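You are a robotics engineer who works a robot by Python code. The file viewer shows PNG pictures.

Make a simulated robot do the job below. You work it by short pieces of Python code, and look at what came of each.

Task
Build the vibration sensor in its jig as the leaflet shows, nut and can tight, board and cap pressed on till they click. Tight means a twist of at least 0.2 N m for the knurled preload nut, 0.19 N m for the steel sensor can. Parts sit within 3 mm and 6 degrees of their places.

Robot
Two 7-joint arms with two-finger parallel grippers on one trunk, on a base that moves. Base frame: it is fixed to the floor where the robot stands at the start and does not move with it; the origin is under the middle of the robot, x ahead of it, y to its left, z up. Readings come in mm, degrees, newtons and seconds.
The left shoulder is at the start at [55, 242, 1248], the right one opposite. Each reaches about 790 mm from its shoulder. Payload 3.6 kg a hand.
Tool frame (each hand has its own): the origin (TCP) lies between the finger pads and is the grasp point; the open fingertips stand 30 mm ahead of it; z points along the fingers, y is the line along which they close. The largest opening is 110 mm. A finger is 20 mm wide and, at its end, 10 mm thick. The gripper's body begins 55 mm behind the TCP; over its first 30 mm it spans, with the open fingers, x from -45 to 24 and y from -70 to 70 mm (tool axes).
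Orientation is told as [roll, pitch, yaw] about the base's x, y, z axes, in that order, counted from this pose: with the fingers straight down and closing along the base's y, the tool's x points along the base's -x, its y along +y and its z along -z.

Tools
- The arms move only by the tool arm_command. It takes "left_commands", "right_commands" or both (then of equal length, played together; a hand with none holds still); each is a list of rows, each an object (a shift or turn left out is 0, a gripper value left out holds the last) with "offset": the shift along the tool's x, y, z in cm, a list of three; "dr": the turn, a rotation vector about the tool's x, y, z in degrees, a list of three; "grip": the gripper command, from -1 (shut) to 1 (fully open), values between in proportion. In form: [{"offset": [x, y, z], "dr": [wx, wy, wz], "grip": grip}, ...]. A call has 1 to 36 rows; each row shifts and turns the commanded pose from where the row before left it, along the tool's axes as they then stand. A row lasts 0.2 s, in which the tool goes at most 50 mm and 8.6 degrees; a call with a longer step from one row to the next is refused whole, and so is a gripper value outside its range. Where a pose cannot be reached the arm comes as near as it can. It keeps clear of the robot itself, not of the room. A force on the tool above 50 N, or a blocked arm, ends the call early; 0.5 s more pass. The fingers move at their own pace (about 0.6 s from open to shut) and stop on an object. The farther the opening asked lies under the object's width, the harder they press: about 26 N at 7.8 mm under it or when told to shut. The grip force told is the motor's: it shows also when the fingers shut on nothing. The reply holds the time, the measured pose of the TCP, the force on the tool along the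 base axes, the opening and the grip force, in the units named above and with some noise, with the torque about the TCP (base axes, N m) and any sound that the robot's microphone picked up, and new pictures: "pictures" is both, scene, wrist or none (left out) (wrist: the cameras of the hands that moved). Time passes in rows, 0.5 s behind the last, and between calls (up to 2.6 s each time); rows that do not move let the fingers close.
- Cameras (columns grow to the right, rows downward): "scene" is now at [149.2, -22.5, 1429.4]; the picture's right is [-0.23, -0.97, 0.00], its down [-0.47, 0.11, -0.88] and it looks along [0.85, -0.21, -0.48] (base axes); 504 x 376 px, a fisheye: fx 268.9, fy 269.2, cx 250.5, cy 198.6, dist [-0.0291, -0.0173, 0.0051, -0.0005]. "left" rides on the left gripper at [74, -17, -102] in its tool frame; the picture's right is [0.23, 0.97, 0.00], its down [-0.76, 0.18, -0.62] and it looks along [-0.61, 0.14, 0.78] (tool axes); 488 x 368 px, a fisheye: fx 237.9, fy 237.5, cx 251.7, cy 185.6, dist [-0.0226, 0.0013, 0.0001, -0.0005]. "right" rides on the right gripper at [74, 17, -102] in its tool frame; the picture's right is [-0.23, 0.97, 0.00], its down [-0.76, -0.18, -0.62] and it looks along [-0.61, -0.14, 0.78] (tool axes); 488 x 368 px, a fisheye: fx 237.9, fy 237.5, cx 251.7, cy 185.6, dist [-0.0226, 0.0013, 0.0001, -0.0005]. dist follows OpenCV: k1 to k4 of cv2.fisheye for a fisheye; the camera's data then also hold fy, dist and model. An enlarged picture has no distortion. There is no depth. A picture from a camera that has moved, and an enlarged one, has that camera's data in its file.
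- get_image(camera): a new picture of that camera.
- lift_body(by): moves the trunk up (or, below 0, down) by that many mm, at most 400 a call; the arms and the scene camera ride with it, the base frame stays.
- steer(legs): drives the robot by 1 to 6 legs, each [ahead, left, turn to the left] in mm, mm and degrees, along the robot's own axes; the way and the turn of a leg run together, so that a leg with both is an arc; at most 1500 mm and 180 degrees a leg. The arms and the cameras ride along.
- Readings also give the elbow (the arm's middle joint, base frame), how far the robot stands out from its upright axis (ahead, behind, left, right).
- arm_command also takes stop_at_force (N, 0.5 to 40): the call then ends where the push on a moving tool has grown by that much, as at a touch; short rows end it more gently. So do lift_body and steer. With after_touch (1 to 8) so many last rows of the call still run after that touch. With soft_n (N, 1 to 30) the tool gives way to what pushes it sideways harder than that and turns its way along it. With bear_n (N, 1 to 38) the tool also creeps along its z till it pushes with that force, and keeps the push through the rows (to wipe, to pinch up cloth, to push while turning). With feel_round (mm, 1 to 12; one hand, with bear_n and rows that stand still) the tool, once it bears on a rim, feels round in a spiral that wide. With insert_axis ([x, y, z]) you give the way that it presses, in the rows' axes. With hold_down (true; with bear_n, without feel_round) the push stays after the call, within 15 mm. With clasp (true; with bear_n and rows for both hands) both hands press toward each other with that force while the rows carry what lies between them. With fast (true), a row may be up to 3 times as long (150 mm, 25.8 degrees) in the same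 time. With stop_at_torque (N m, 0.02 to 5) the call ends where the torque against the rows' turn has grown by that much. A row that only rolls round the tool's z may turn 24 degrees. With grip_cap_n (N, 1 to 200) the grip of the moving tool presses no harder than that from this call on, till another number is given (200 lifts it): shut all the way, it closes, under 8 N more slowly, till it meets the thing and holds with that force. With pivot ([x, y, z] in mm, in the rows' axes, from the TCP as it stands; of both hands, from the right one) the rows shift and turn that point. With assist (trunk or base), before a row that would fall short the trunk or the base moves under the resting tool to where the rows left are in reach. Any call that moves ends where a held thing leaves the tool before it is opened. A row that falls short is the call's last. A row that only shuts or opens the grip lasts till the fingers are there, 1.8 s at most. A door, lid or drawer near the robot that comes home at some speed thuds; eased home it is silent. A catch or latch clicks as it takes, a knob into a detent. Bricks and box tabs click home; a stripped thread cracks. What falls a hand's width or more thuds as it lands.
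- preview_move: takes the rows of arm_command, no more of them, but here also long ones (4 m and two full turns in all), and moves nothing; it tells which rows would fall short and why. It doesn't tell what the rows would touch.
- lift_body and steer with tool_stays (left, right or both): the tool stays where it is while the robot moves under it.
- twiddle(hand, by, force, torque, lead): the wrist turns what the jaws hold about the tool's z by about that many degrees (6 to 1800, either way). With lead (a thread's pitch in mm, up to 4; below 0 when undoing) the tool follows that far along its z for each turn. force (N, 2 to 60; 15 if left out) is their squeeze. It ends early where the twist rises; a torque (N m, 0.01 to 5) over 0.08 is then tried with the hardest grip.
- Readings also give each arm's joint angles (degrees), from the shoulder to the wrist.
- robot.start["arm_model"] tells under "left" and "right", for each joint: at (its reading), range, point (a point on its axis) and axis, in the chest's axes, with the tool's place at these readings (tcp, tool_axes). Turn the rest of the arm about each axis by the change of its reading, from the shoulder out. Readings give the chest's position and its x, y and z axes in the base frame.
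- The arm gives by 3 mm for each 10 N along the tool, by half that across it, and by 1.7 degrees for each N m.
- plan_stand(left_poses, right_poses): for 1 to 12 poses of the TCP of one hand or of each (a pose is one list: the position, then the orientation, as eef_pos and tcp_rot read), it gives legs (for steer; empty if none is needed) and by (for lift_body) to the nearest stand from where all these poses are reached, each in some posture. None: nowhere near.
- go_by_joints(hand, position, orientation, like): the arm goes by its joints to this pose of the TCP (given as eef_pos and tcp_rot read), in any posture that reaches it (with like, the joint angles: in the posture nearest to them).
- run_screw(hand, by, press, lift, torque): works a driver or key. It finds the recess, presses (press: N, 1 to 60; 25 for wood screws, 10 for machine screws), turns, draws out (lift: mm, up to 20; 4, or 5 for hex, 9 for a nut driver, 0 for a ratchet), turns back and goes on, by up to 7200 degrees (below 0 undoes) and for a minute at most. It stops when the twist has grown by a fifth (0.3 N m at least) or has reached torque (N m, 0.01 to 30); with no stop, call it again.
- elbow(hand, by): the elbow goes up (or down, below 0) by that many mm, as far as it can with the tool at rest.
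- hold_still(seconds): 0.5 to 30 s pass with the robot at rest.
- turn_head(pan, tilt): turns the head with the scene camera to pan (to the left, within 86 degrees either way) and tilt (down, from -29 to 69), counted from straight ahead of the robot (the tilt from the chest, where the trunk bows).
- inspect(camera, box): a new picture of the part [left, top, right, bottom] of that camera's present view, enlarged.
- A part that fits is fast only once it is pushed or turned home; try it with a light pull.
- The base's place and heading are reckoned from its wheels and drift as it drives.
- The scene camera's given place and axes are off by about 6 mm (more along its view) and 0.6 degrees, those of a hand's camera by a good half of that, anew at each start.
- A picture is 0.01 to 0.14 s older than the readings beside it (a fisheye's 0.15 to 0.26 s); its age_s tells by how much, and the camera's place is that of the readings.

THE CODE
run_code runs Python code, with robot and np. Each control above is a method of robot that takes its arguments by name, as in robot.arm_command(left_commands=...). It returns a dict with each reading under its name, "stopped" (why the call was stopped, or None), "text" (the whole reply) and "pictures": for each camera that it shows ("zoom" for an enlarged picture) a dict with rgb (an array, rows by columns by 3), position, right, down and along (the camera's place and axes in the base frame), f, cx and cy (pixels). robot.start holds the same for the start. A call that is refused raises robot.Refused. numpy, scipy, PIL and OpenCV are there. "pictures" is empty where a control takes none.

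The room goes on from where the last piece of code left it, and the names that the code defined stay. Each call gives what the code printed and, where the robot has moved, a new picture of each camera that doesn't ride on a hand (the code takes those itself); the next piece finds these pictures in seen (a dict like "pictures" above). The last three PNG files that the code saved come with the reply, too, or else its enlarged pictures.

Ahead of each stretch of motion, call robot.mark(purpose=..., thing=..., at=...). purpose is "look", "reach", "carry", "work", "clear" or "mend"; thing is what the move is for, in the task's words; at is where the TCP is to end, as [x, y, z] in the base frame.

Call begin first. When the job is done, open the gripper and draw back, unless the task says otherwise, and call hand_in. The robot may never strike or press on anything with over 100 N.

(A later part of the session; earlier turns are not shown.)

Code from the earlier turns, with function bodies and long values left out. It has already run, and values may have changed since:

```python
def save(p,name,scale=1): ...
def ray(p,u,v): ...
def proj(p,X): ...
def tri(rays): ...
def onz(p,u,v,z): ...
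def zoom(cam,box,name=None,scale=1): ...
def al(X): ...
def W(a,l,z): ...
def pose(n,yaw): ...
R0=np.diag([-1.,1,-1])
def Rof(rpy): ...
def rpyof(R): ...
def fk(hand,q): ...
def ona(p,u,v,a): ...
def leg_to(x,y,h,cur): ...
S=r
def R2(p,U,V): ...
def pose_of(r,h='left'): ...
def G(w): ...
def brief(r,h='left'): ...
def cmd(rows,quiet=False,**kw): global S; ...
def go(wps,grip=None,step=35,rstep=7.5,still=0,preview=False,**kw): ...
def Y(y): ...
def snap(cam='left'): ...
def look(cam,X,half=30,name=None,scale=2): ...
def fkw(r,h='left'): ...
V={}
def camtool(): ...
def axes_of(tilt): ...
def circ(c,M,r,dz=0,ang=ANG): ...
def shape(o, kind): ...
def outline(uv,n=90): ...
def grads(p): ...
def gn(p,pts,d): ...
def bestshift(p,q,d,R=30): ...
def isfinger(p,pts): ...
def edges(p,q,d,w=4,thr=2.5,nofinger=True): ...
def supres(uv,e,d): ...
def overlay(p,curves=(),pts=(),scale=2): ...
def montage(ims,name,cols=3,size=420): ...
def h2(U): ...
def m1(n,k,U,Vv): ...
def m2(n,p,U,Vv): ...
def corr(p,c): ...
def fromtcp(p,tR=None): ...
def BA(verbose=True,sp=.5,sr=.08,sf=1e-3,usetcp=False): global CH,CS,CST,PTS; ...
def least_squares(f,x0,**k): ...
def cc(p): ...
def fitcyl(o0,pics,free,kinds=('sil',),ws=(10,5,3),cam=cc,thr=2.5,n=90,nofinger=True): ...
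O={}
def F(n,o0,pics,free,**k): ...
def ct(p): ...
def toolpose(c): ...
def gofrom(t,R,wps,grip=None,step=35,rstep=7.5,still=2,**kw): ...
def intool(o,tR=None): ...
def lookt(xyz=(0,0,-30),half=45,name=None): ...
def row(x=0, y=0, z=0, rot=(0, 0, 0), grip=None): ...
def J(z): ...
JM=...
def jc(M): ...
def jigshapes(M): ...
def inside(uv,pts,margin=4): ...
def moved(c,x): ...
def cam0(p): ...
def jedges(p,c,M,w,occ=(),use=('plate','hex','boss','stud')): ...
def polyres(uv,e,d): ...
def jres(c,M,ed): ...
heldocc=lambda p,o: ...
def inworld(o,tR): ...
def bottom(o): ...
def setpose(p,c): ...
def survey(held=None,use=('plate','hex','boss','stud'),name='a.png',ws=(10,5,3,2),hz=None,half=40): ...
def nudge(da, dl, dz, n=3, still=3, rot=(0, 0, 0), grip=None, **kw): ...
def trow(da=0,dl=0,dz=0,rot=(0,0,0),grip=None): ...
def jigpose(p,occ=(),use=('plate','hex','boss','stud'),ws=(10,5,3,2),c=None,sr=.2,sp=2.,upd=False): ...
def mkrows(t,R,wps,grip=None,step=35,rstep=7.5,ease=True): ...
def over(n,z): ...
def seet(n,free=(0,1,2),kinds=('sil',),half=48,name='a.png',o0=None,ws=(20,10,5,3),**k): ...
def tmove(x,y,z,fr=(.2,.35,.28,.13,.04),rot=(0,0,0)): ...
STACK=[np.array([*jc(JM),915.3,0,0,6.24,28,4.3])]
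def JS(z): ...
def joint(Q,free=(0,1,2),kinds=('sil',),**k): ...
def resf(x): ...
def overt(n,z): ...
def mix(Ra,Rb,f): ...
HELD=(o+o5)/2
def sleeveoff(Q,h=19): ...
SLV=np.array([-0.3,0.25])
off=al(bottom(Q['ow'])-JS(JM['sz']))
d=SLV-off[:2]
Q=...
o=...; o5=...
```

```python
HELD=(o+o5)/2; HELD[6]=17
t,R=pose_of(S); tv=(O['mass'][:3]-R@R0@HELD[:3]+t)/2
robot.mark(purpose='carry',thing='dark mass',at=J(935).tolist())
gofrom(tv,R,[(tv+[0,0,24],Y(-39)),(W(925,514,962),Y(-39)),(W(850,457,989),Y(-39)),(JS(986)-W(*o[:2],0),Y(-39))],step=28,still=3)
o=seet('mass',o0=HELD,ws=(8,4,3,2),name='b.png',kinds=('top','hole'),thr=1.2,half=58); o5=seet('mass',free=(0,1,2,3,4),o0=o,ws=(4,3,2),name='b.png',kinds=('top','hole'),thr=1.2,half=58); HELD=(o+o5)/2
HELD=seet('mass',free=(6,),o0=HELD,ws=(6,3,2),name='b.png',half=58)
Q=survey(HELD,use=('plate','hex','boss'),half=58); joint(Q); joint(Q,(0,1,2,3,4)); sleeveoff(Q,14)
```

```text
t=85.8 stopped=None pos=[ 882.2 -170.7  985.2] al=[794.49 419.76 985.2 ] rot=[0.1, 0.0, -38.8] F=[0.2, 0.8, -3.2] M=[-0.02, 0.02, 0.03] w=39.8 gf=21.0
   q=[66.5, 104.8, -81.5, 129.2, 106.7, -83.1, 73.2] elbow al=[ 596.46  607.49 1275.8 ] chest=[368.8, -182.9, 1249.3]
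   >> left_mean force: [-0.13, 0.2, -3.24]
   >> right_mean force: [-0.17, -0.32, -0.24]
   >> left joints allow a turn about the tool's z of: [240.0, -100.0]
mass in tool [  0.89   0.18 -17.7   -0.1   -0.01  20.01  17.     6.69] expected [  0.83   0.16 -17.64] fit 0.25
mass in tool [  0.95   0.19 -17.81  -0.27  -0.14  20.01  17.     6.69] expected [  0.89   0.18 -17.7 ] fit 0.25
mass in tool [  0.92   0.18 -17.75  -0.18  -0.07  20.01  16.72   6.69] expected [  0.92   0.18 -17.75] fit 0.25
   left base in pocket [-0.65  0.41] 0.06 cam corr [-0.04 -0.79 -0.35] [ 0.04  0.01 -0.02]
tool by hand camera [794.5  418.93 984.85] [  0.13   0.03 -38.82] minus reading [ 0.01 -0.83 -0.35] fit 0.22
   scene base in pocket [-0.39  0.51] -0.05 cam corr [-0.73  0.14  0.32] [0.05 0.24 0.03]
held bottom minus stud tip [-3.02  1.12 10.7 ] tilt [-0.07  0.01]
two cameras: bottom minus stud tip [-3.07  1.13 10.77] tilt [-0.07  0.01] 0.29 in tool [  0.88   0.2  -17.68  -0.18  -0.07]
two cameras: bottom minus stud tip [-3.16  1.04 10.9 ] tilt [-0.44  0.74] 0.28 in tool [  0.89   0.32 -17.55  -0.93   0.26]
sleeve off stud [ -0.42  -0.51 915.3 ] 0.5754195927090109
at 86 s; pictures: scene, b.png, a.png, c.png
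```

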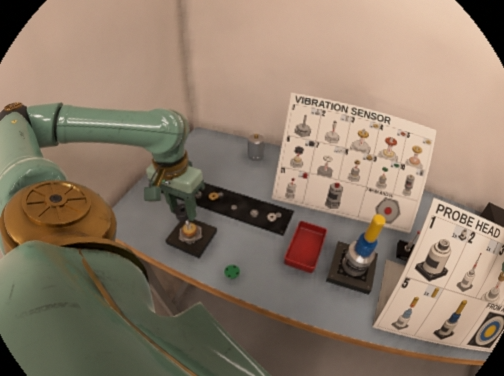

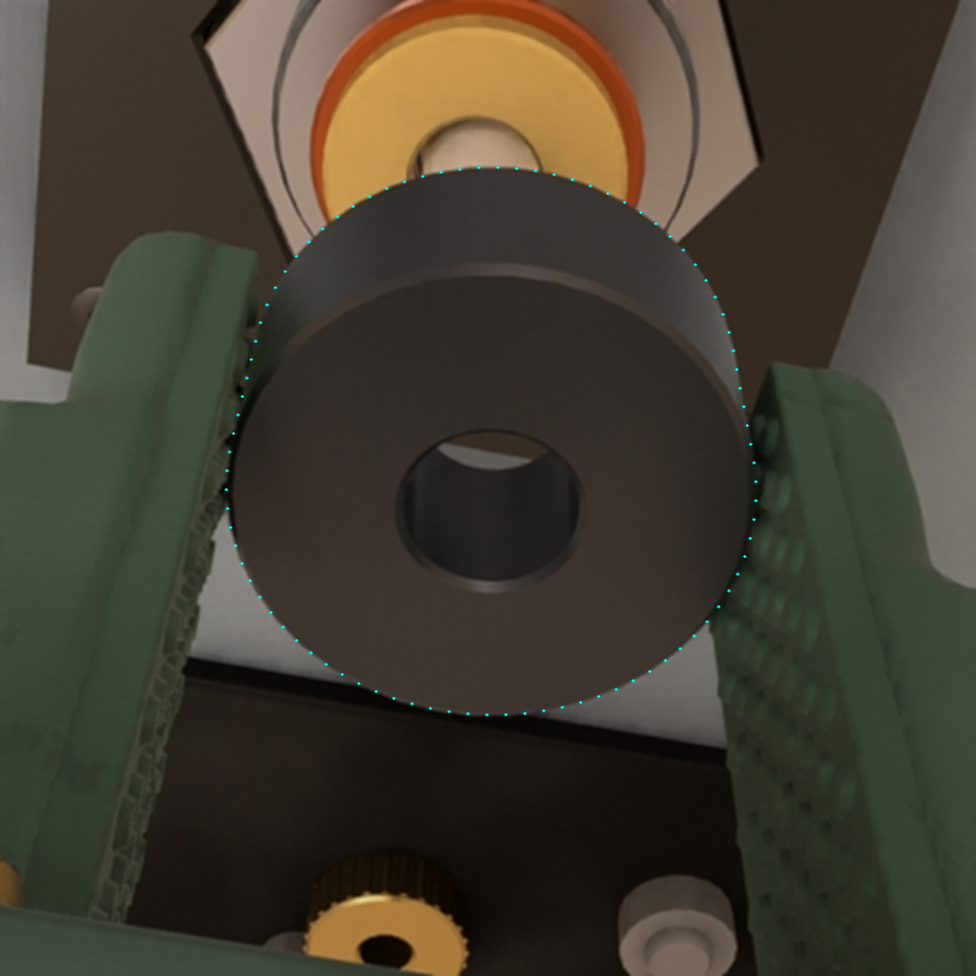

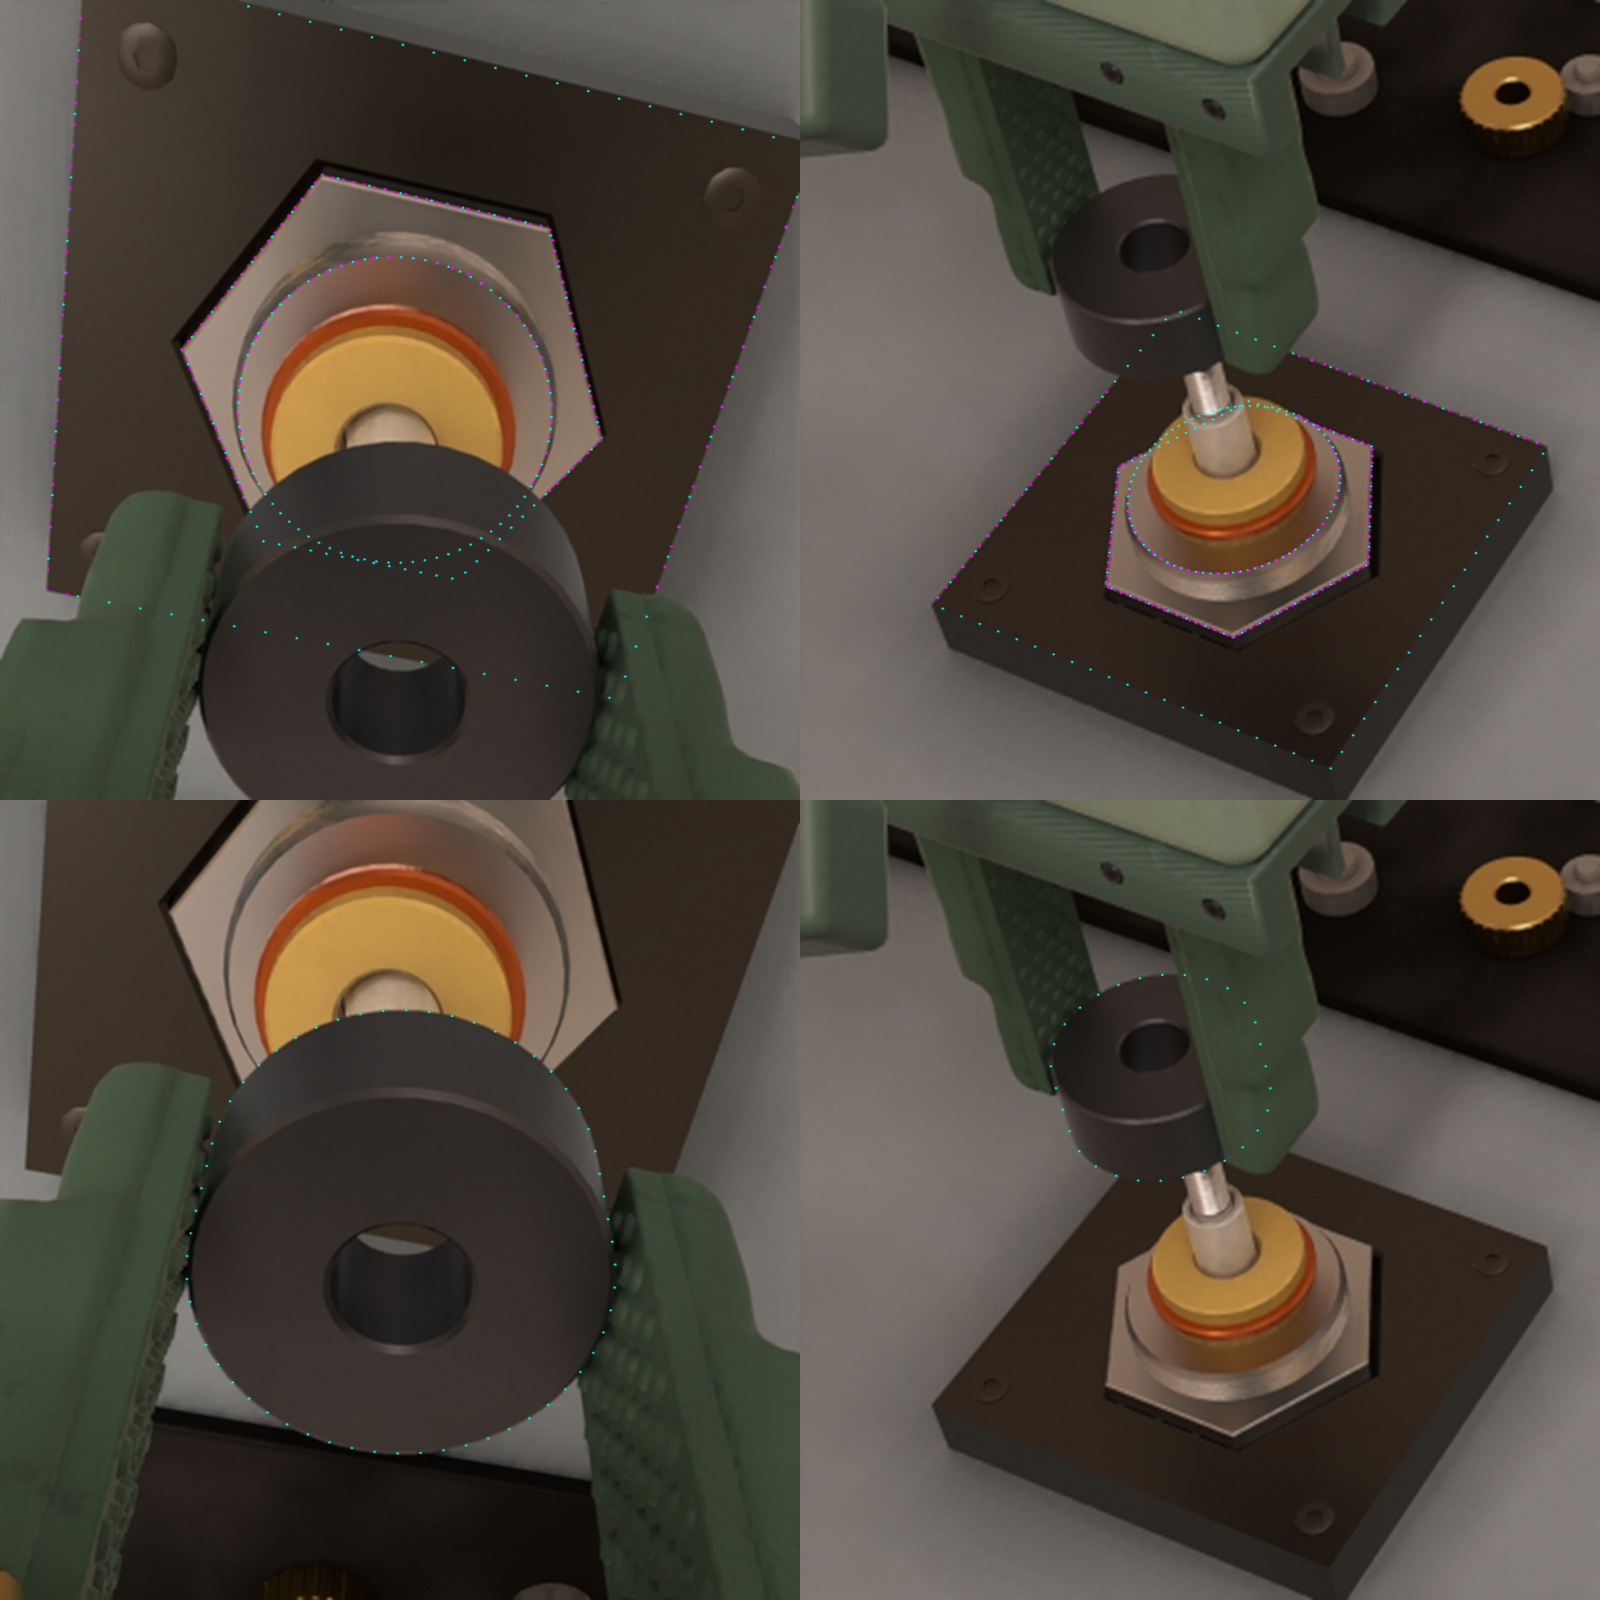

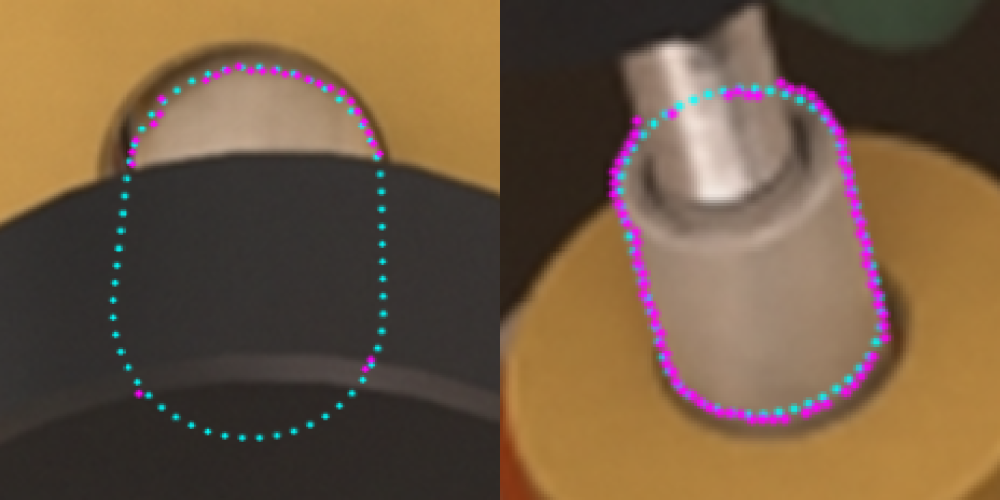

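```python
SLV=np.array([-0.2,-0.3])
cmd([trow(1.3,-0.9,-2),trow(0.8,-0.5,-3.7)]+[trow(0,0,-4.0)]*5+[trow(0,0,-3.0),trow(0,0,-1.7),trow(0,0,-0.7),{},{}],stop_at_force=3)
Q=survey(HELD,use=('plate','hex','boss'),half=58); off=al(bottom(Q['ow'])-JS(JM['sz'])); d=SLV-off[:2]; print('to go',d)
if np.linalg.norm(d)>0.8 and not S['stopped'] and off[2]<-17:
    dz=max(-22.3-off[2],-2.5) if off[2]>-22.3 else 0
    cmd([trow(d[0]*.6,d[1]*.55,dz/2),trow(d[0]*.35,d[1]*.3,dz/2),{},{}])
    Q=survey(HELD,use=('plate','hex','boss'),half=58); off=al(bottom(Q['ow'])-JS(JM['sz'])); d=SLV-off[:2]; print('to go',d)
```

```text
t=88.4 stopped=None pos=[ 884.5 -175.2  953.5] al=[799.11 417.69 953.5 ] rot=[0.1, 0.0, -38.8] F=[-0.8, -0.3, -2.9] M=[0.03, 0.01, 0.0] w=39.8 gf=21.2
   q=[64.1, 101.5, -84.7, 126.6, 100.8, -77.7, 72.7] elbow al=[ 608.12  598.26 1266.2 ] chest=[368.8, -182.9, 1249.3]
   >> left_mean force: [0.21, -0.19, -3.43]
   >> right_mean force: [-0.14, -0.12, -0.1]
   >> left joints allow a turn about the tool's z of: [240.0, -100.0]
   left base in pocket [-0.65  0.41] 0.07 cam corr [ 0.02 -0.71  0.51] [ 0.02  0.01 -0.  ]
tool by hand camera [799.14 416.97 954.01] [  0.11   0.02 -38.8 ] minus reading [ 0.04 -0.72  0.51] fit 0.22
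   scene base in pocket [-0.5   0.43] -0.09 cam corr [-0.91 -0.08  0.43] [ 0.03  0.1  -0.  ]
held bottom minus stud tip [  1.63  -0.85 -20.15] tilt [-0.09  0.  ]
to go [-1.83  0.55]
t=89.3 stopped=None pos=[ 883.2 -175.2  951.3] al=[798.09 416.88 951.3 ] rot=[0.0, 0.0, -38.8] F=[0.5, 0.7, -3.6] M=[0.01, -0.02, -0.01] w=39.8 gf=21.2
   q=[63.8, 101.6, -85.1, 126.9, 100.1, -77.1, 72.8] elbow al=[ 608.12  598.26 1266.2 ] chest=[368.8, -182.9, 1249.3]
   >> left_mean force: [0.32, 0.33, -3.47]
   >> right_mean force: [-0.34, -0.07, 0.03]
   >> left joints allow a turn about the tool's z of: [240.0, -100.0]
   left base in pocket [-0.48  0.41] 0.06 cam corr [-0.74  0.07  1.06] [ 0.05  0.02 -0.  ]
tool by hand camera [797.39 416.93 952.36] [  0.03   0.04 -38.8 ] minus reading [-0.7   0.05  1.06] fit 0.21
   scene base in pocket [-0.56  0.38] -0.04 cam corr [-1.09 -0.3   0.71] [ 0.03  0.07 -0.  ]
held bottom minus stud tip [ -0.31  -0.93 -21.79] tilt [-0.14  0.08]
to go [0.11 0.63]
at 89 s; pictures: scene, a.png
```

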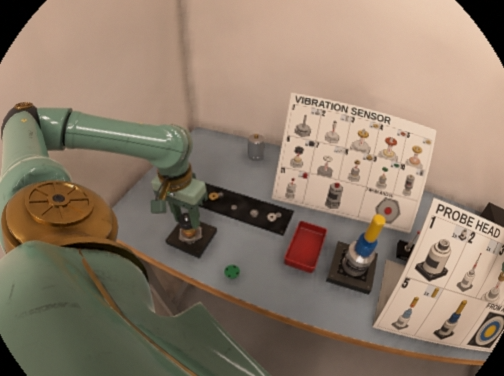

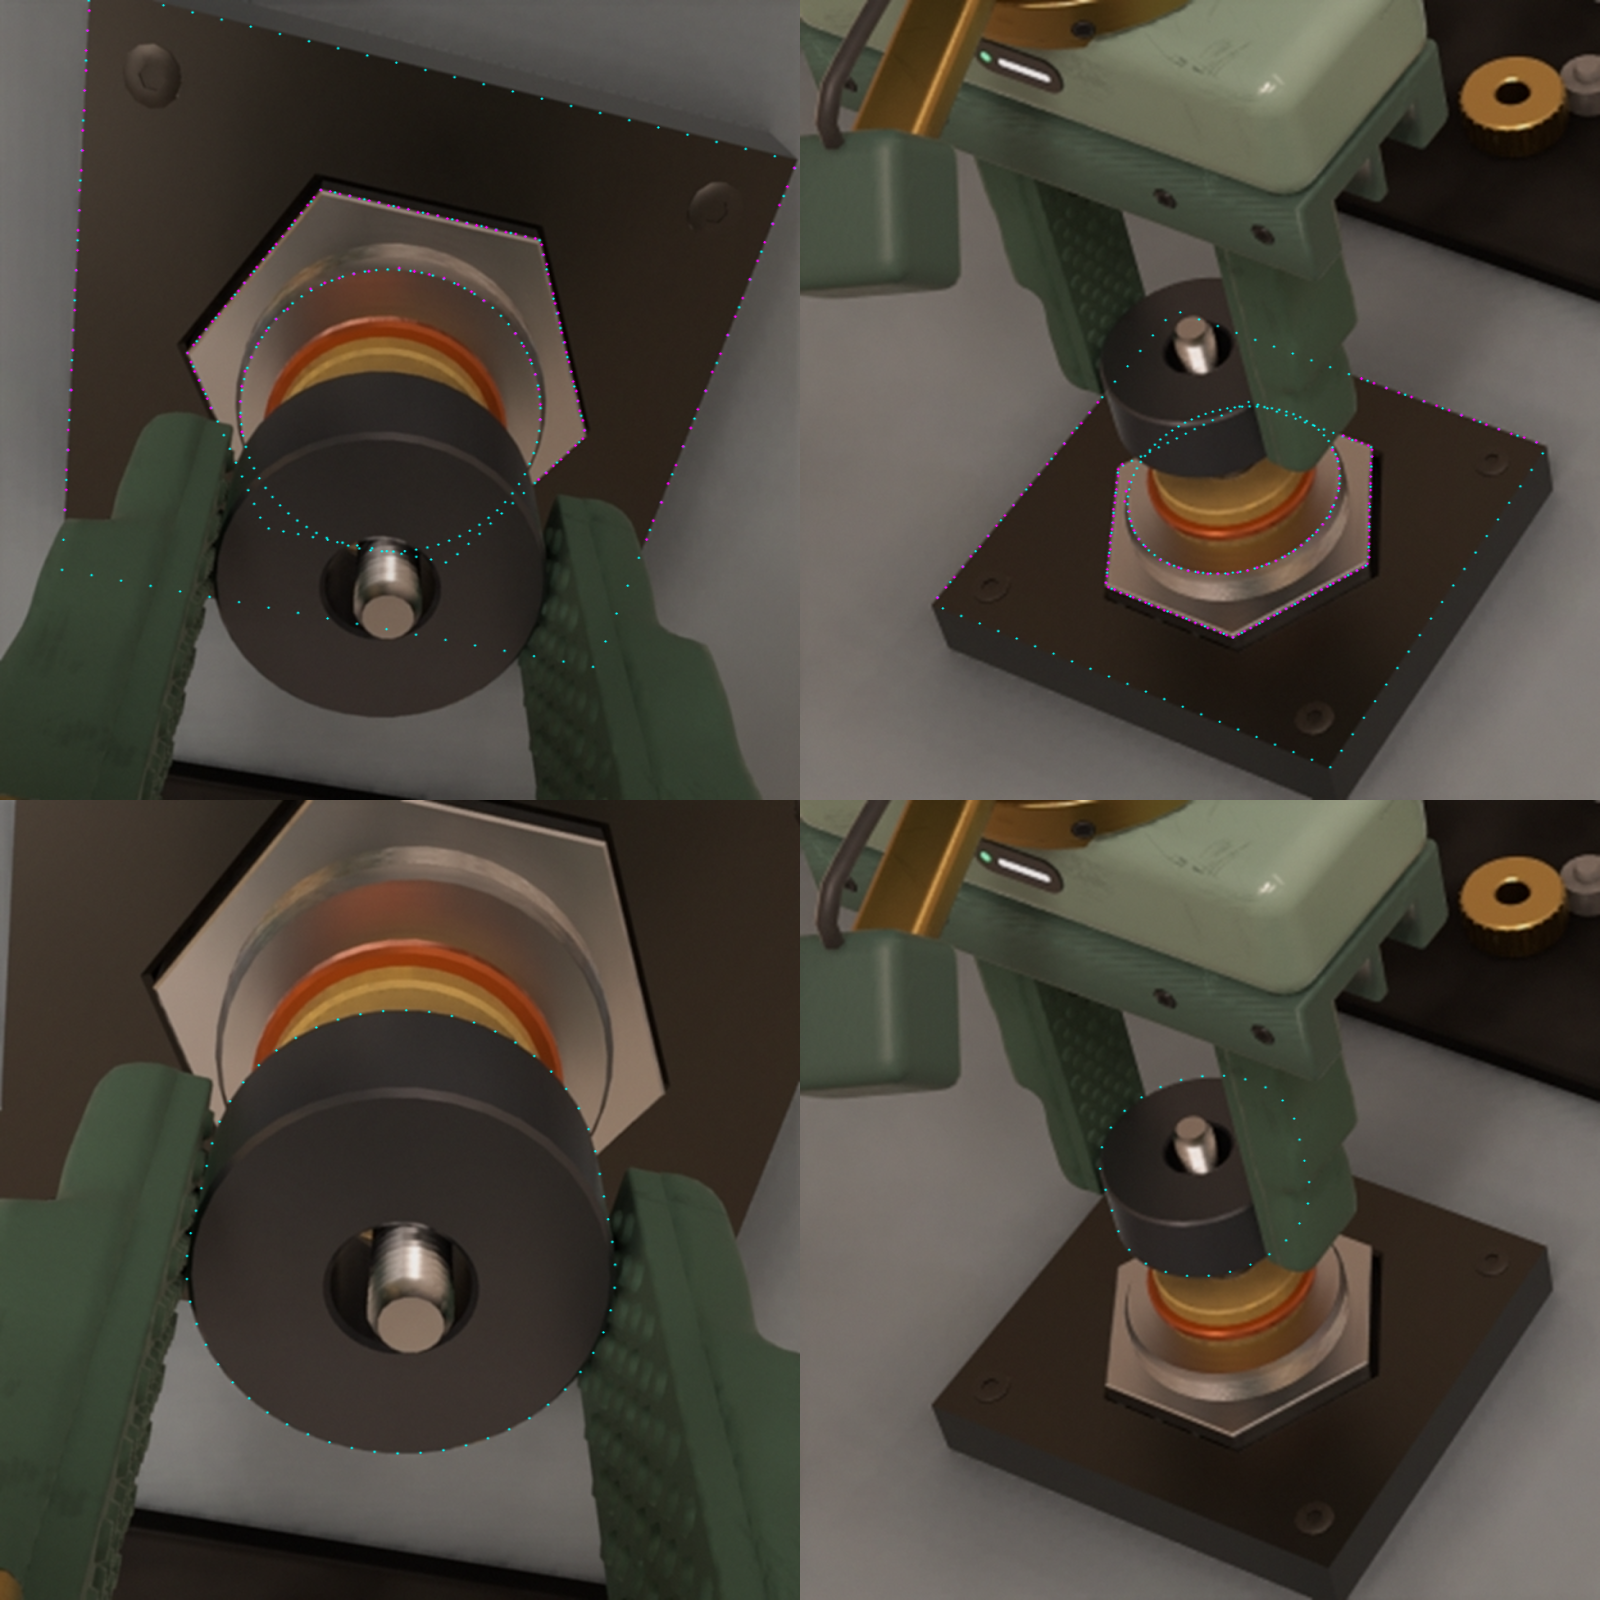

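```python
cmd([trow(0.1,0.6,-0.4)]+[trow(0,0,-0.8)]*4+[trow(0,0,-2)]+[trow(0,0,-3.2)]*2+[trow(0,0,-2.5),trow(0,0,-1.5)]+[trow(0,0,-0.8)]*8+[{},{}],stop_at_force=3.5)
Q=survey(HELD,use=('plate','hex','boss'),half=58)
```

```text
t=92.6 stopped=stopped in row 14 (left hand): the force on the tool changed by as much as was asked; the commanded pose now lies on the row's line, as far along as the tool got pos=[ 884.1 -172.9  934.1] al=[797.35 419.23 934.1 ] rot=[0.1, 0.0, -38.8] F=[-0.1, 1.1, -2.0] M=[0.02, 0.0, 0.0] w=39.8 gf=20.5
   q=[62.3, 100.2, -86.9, 125.2, 97.0, -73.7, 72.0] elbow al=[ 614.75  597.82 1265.  ] chest=[368.6, -182.8, 1249.3]
   >> left joints allow a turn about the tool's z of: [240.0, -100.0]
   >> stopped in row 14 (left hand): the force on the tool changed by as much as was asked; the commanded pose now lies on the row's line, as far along as the tool got
   left base in pocket [-0.68  0.43] 0.03 cam corr [ 0.31 -0.34  0.44] [ 0.01  0.03 -0.03]
tool by hand camera [797.69 418.9  934.54] [  0.09   0.03 -38.83] minus reading [ 0.33 -0.33  0.44] fit 0.22
   scene base in pocket [-0.62  0.36] -0.04 cam corr [-1.03 -0.21  0.62] [ 0.02  0.02 -0.01]
held bottom minus stud tip [  0.18   1.05 -39.62] tilt [-0.1   0.03]
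at 93 s; pictures: scene, a.png
```

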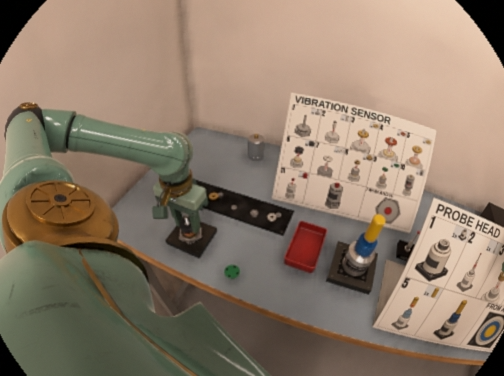

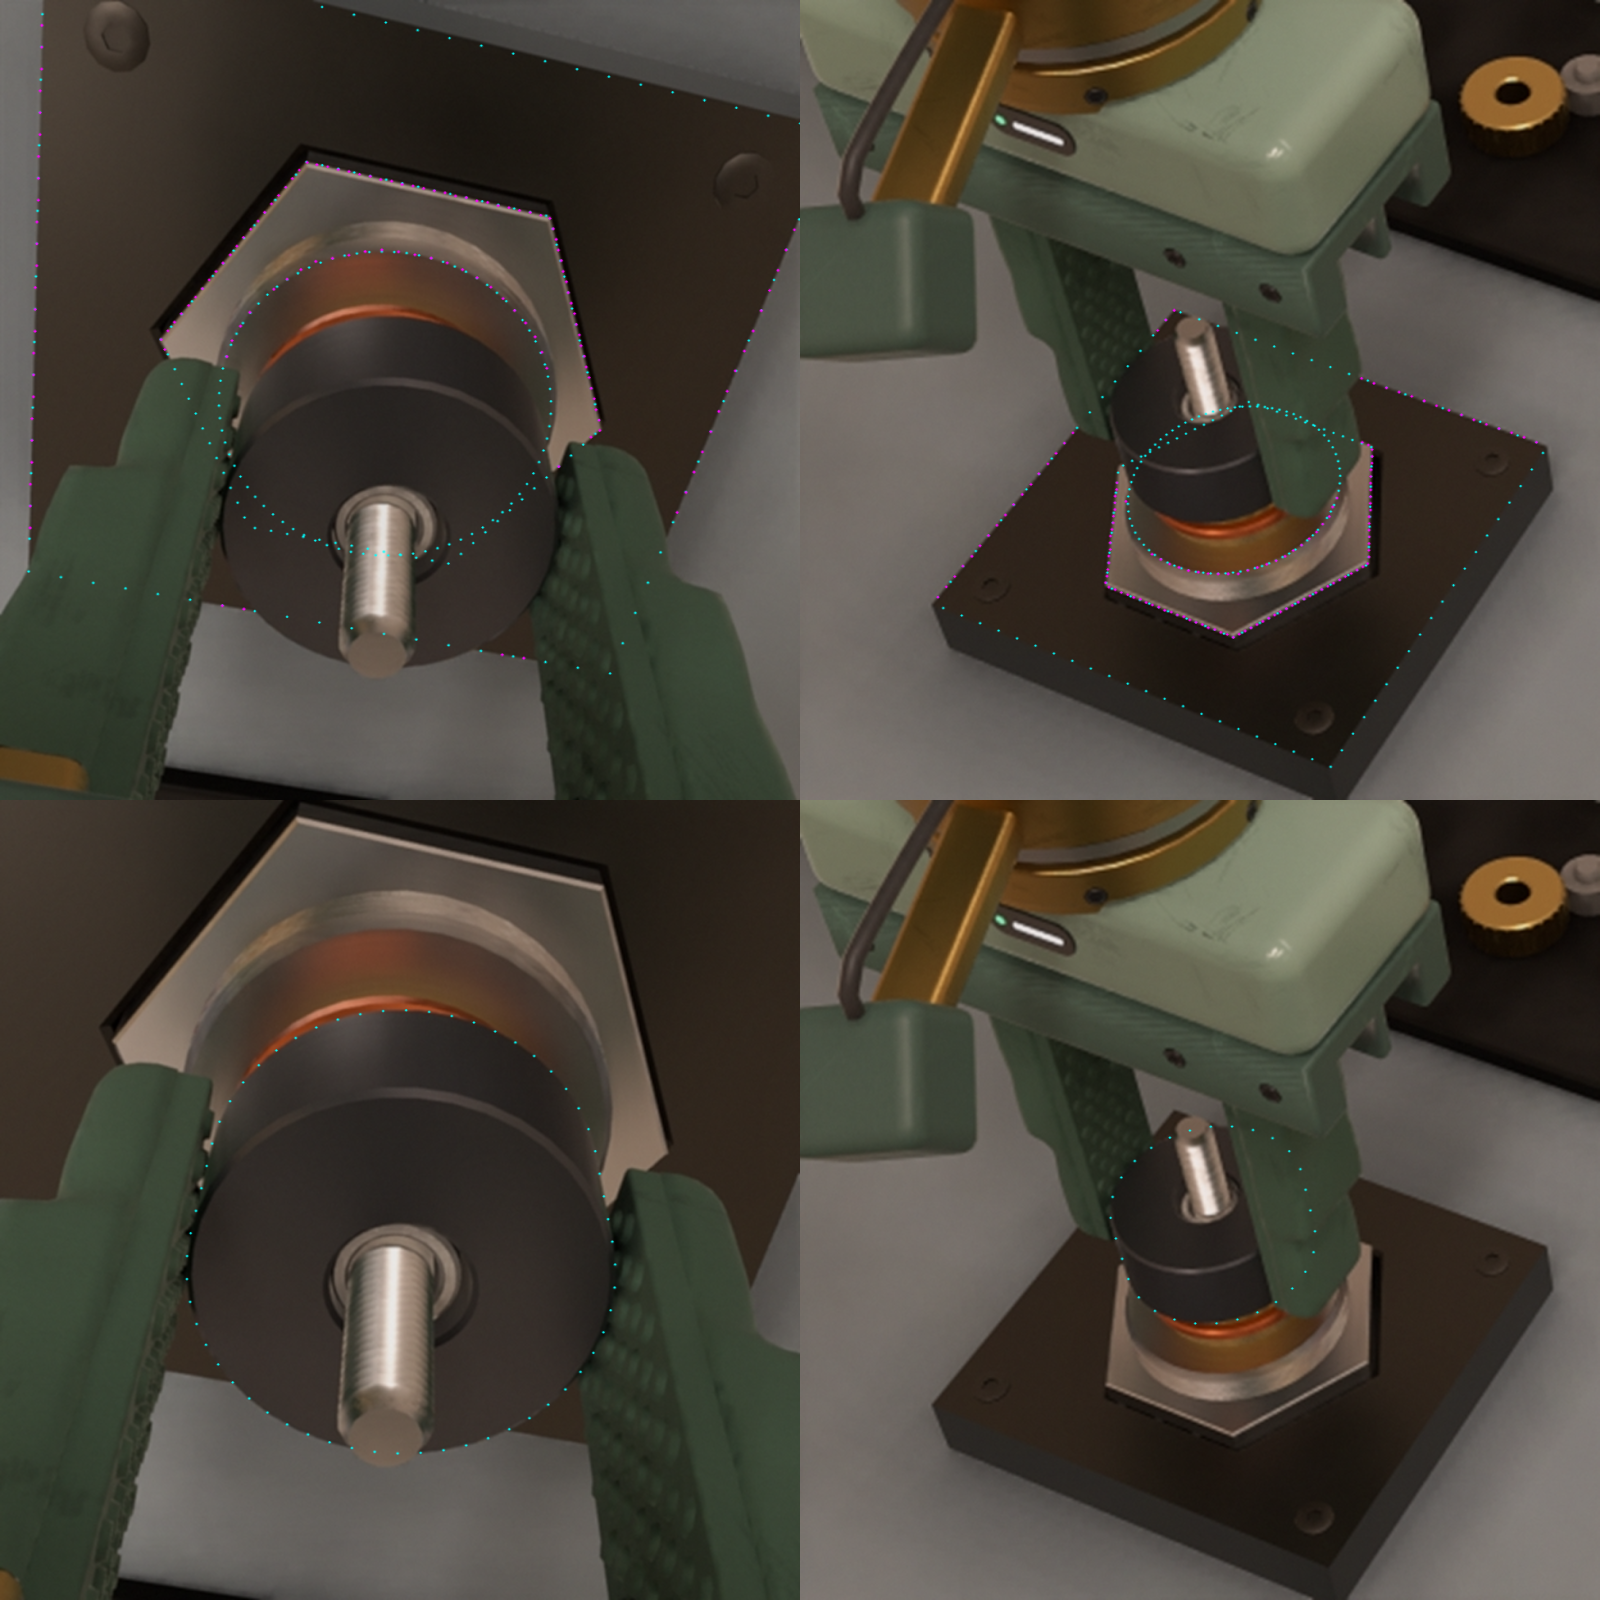

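```python
STACK.append(np.array([*jc(JM),916.8,0,0,20,16.7,6.6]))
robot.mark(purpose='clear',thing='dark mass',at=Q['t'].tolist())
cmd([trow(0,-0.7,0),{'grip':G(54)}],quiet=True)
Rw=Y(-70); tw=lambda z: np.r_[O['washer'][:2],z]-Rw@R0@np.array([0.93,0.13,0])
robot.mark(purpose='reach',thing='washer',at=tw(896).tolist())
t0=Q['t']+W(0,-.7,0)
rows=mkrows(t0,pose_of(S)[1],[(W(801,417.5,954),Y(-39)),(W(830,408,958),Y(-43)),(W(915,292,938),Y(-65)),(tw(908),Rw)],step=30)
for r_ in rows[4:]: r_['grip']=G(36)
cmd(rows+[{},{}])
O['washer'][5:8]=[11.95,1.0,4.35]
o=seet('washer',kinds=('top',),half=40); zs=look('scene',J(905),30,'b.png'); look('scene',O['washer'][:3],35,'c.png');
```

```text
t=96.1 stopped=None pos=[ 894.5 -391.1  910.3] al=[942.18 255.7  910.3 ] rot=[0.2, -0.4, -70.2] F=[0.0, -0.9, -0.3] M=[-0.01, 0.01, 0.0] w=35.8 gf=0.0
   q=[68.0, 60.2, -79.1, 94.0, 102.9, -92.8, 53.3] elbow al=[ 763.67  475.17 1170.8 ] chest=[368.6, -183.2, 1248.7]
   >> left_mean force: [0.04, -0.23, -0.16]
   >> right_mean force: [-0.39, 0.51, 0.02]
   >> left joints allow a turn about the tool's z of: [220.0, -120.0]
washer in tool [  0.69   2.09 -43.66  -0.2    0.4   11.95   1.     4.35] expected [  0.1    2.25 -44.6 ] fit 0.27
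at 96 s; pictures: scene, a.png, b.png, c.png
```

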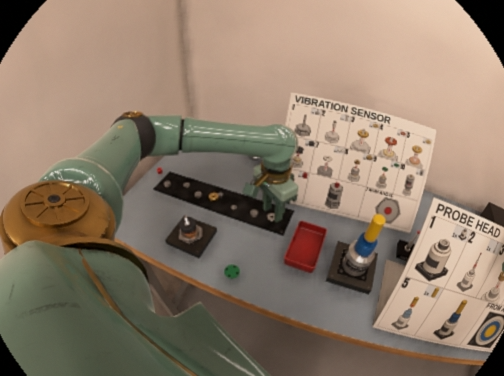

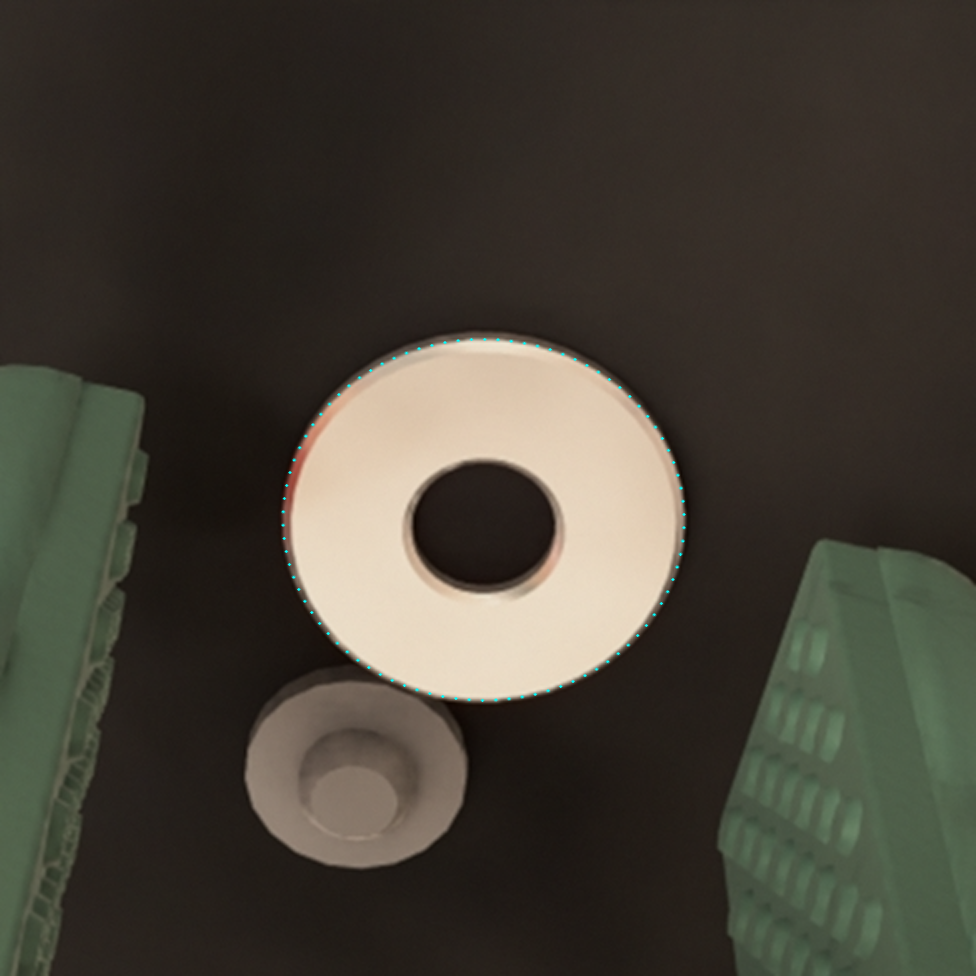

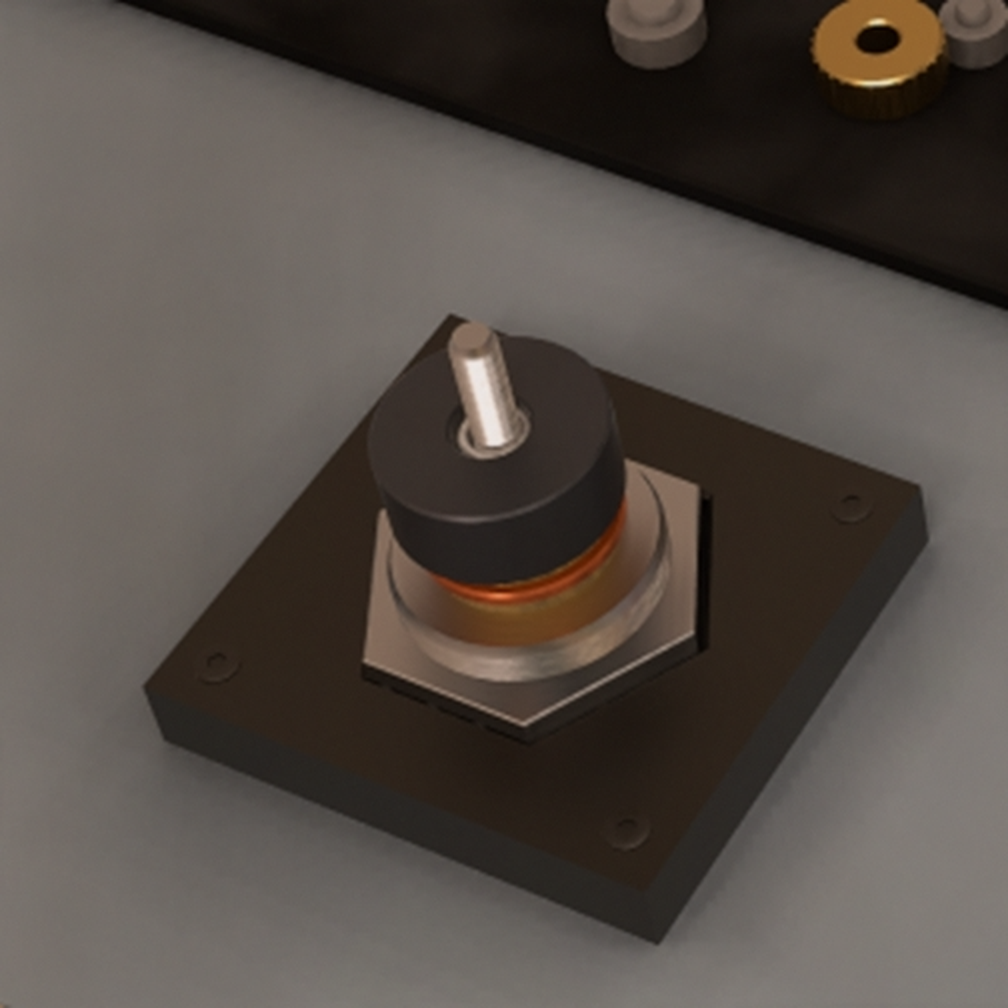

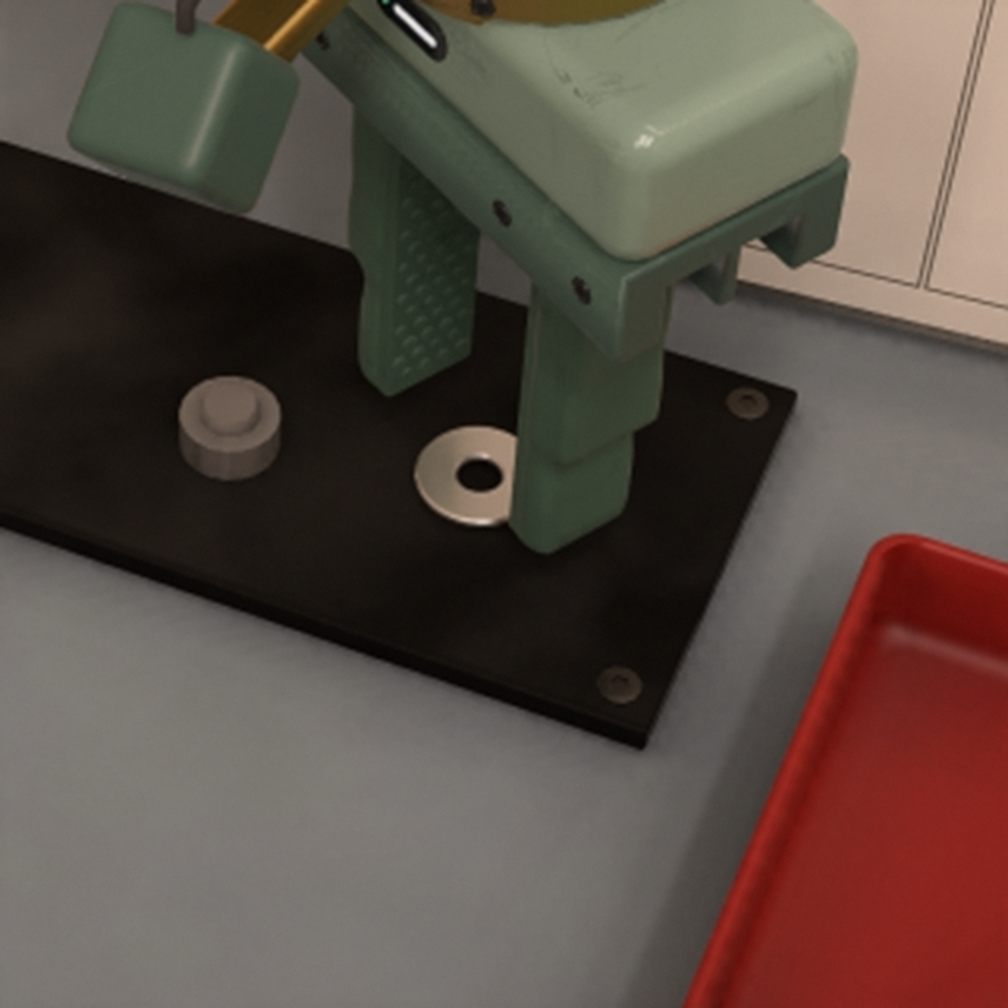

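```python
cmd(tmove(-0.2,1.7,-11.5,fr=(.2,.3,.27,.15,.08),rot=(-0.2,0.4,0))+[row(0,0,-0.7)]*8+[{}],stop_at_force=2.5)
o=seet('washer',o0=[0.9,0,-30.4,0,0,*O['washer'][5:]],kinds=('top',),half=40)
```

```text
t=98.8 stopped=stopped in row 11 (left hand): the force on the tool changed by as much as was asked; the commanded pose now lies on the row's line, as far along as the tool got pos=[ 895.6 -388.9  895.6] al=[941.66 258.1  895.6 ] rot=[-0.3, 0.0, -70.3] F=[-0.6, 1.9, 2.5] M=[0.04, 0.02, 0.0] w=35.7 gf=0.0
   q=[66.5, 59.5, -79.1, 92.1, 101.9, -90.9, 51.5] elbow al=[ 763.06  474.17 1164.2 ] chest=[368.4, -183.0, 1248.7]
   >> left joints allow a turn about the tool's z of: [220.0, -120.0]
   >> stopped in row 11 (left hand): the force on the tool changed by as much as was asked; the commanded pose now lies on the row's line, as far along as the tool got
washer in tool [  1.48   0.34 -30.46   0.     0.    11.95   1.     4.35] expected [0.9, 0, -30.4] fit 0.26
at 99 s; pictures: scene, a.png
```

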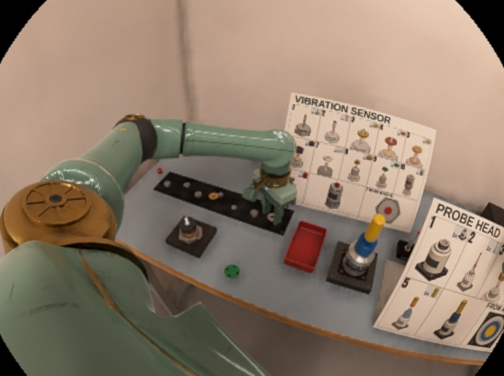

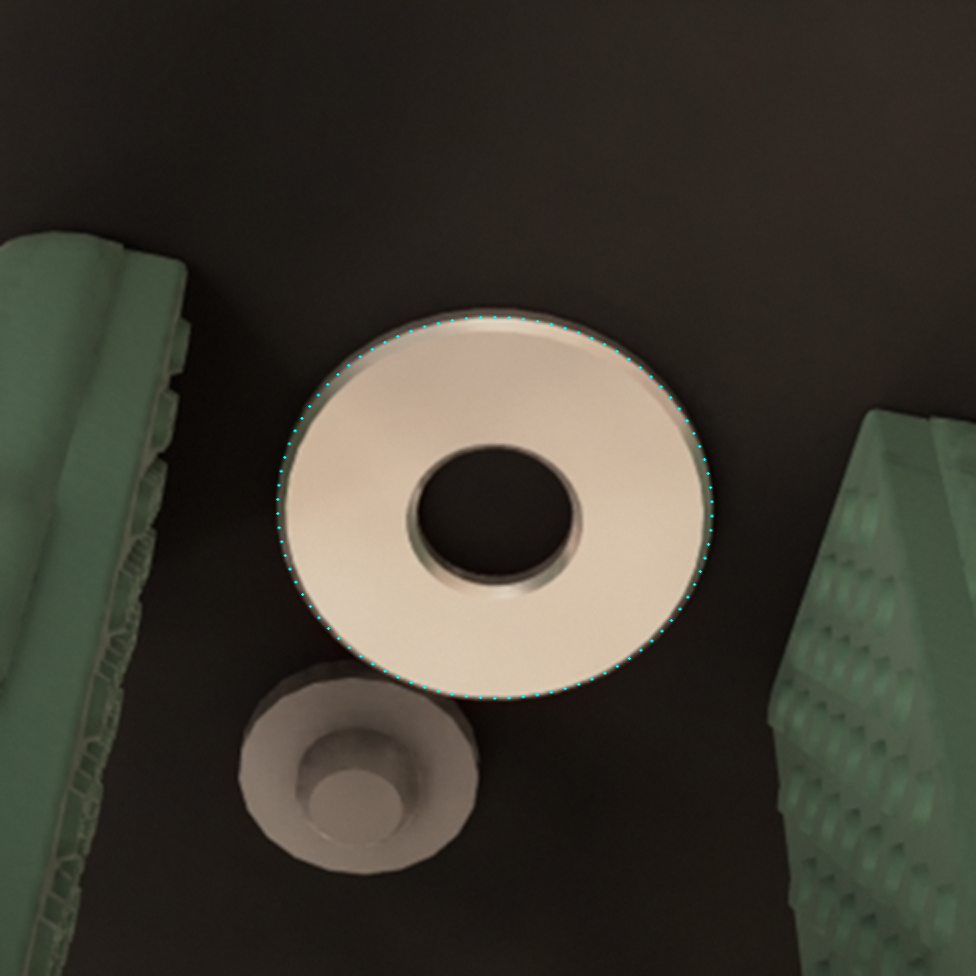

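```python
cmd([{'grip':-1},{},{}],grip_cap_n=12)
o=seet('washer',o0=[o[0],0,*o[2:]],ws=(12,6,3,2),name='a.png',kinds=('top',),half=40); o5=seet('washer',free=(0,1,2,3,4),o0=o,ws=(4,3,2),name='a.png',kinds=('top',),half=40)
look('scene',O['washer'][:3],25,'b.png');
```

```text
t=100.2 stopped=None pos=[ 896.9 -389.   896.5] al=[942.74 258.84 896.5 ] rot=[-0.1, 0.2, -70.0] F=[-0.4, 0.5, 2.0] M=[0.03, 0.0, -0.02] w=22.5 gf=10.2
   q=[66.6, 59.4, -79.1, 91.8, 101.9, -91.1, 51.6] elbow al=[ 763.21  472.23 1163.4 ] chest=[368.5, -183.0, 1248.7]
   >> left_mean force: [-0.28, 0.85, 1.45]
   >> right_mean force: [-0.12, 0.12, 0.03]
   >> left joints allow a turn about the tool's z of: [220.0, -120.0]
washer in tool [  1.14   0.07 -30.62   0.     0.    11.95   1.     4.35] expected [np.float64(1.4768762345812418), 0, np.float64(-30.46223770293085)] fit 0.27
washer in tool [  3.23   0.52 -34.4   -0.42  -3.74  11.95   1.     4.35] expected [  1.14   0.07 -30.62] fit 0.27
at 100 s; pictures: scene, a.png, b.png
```

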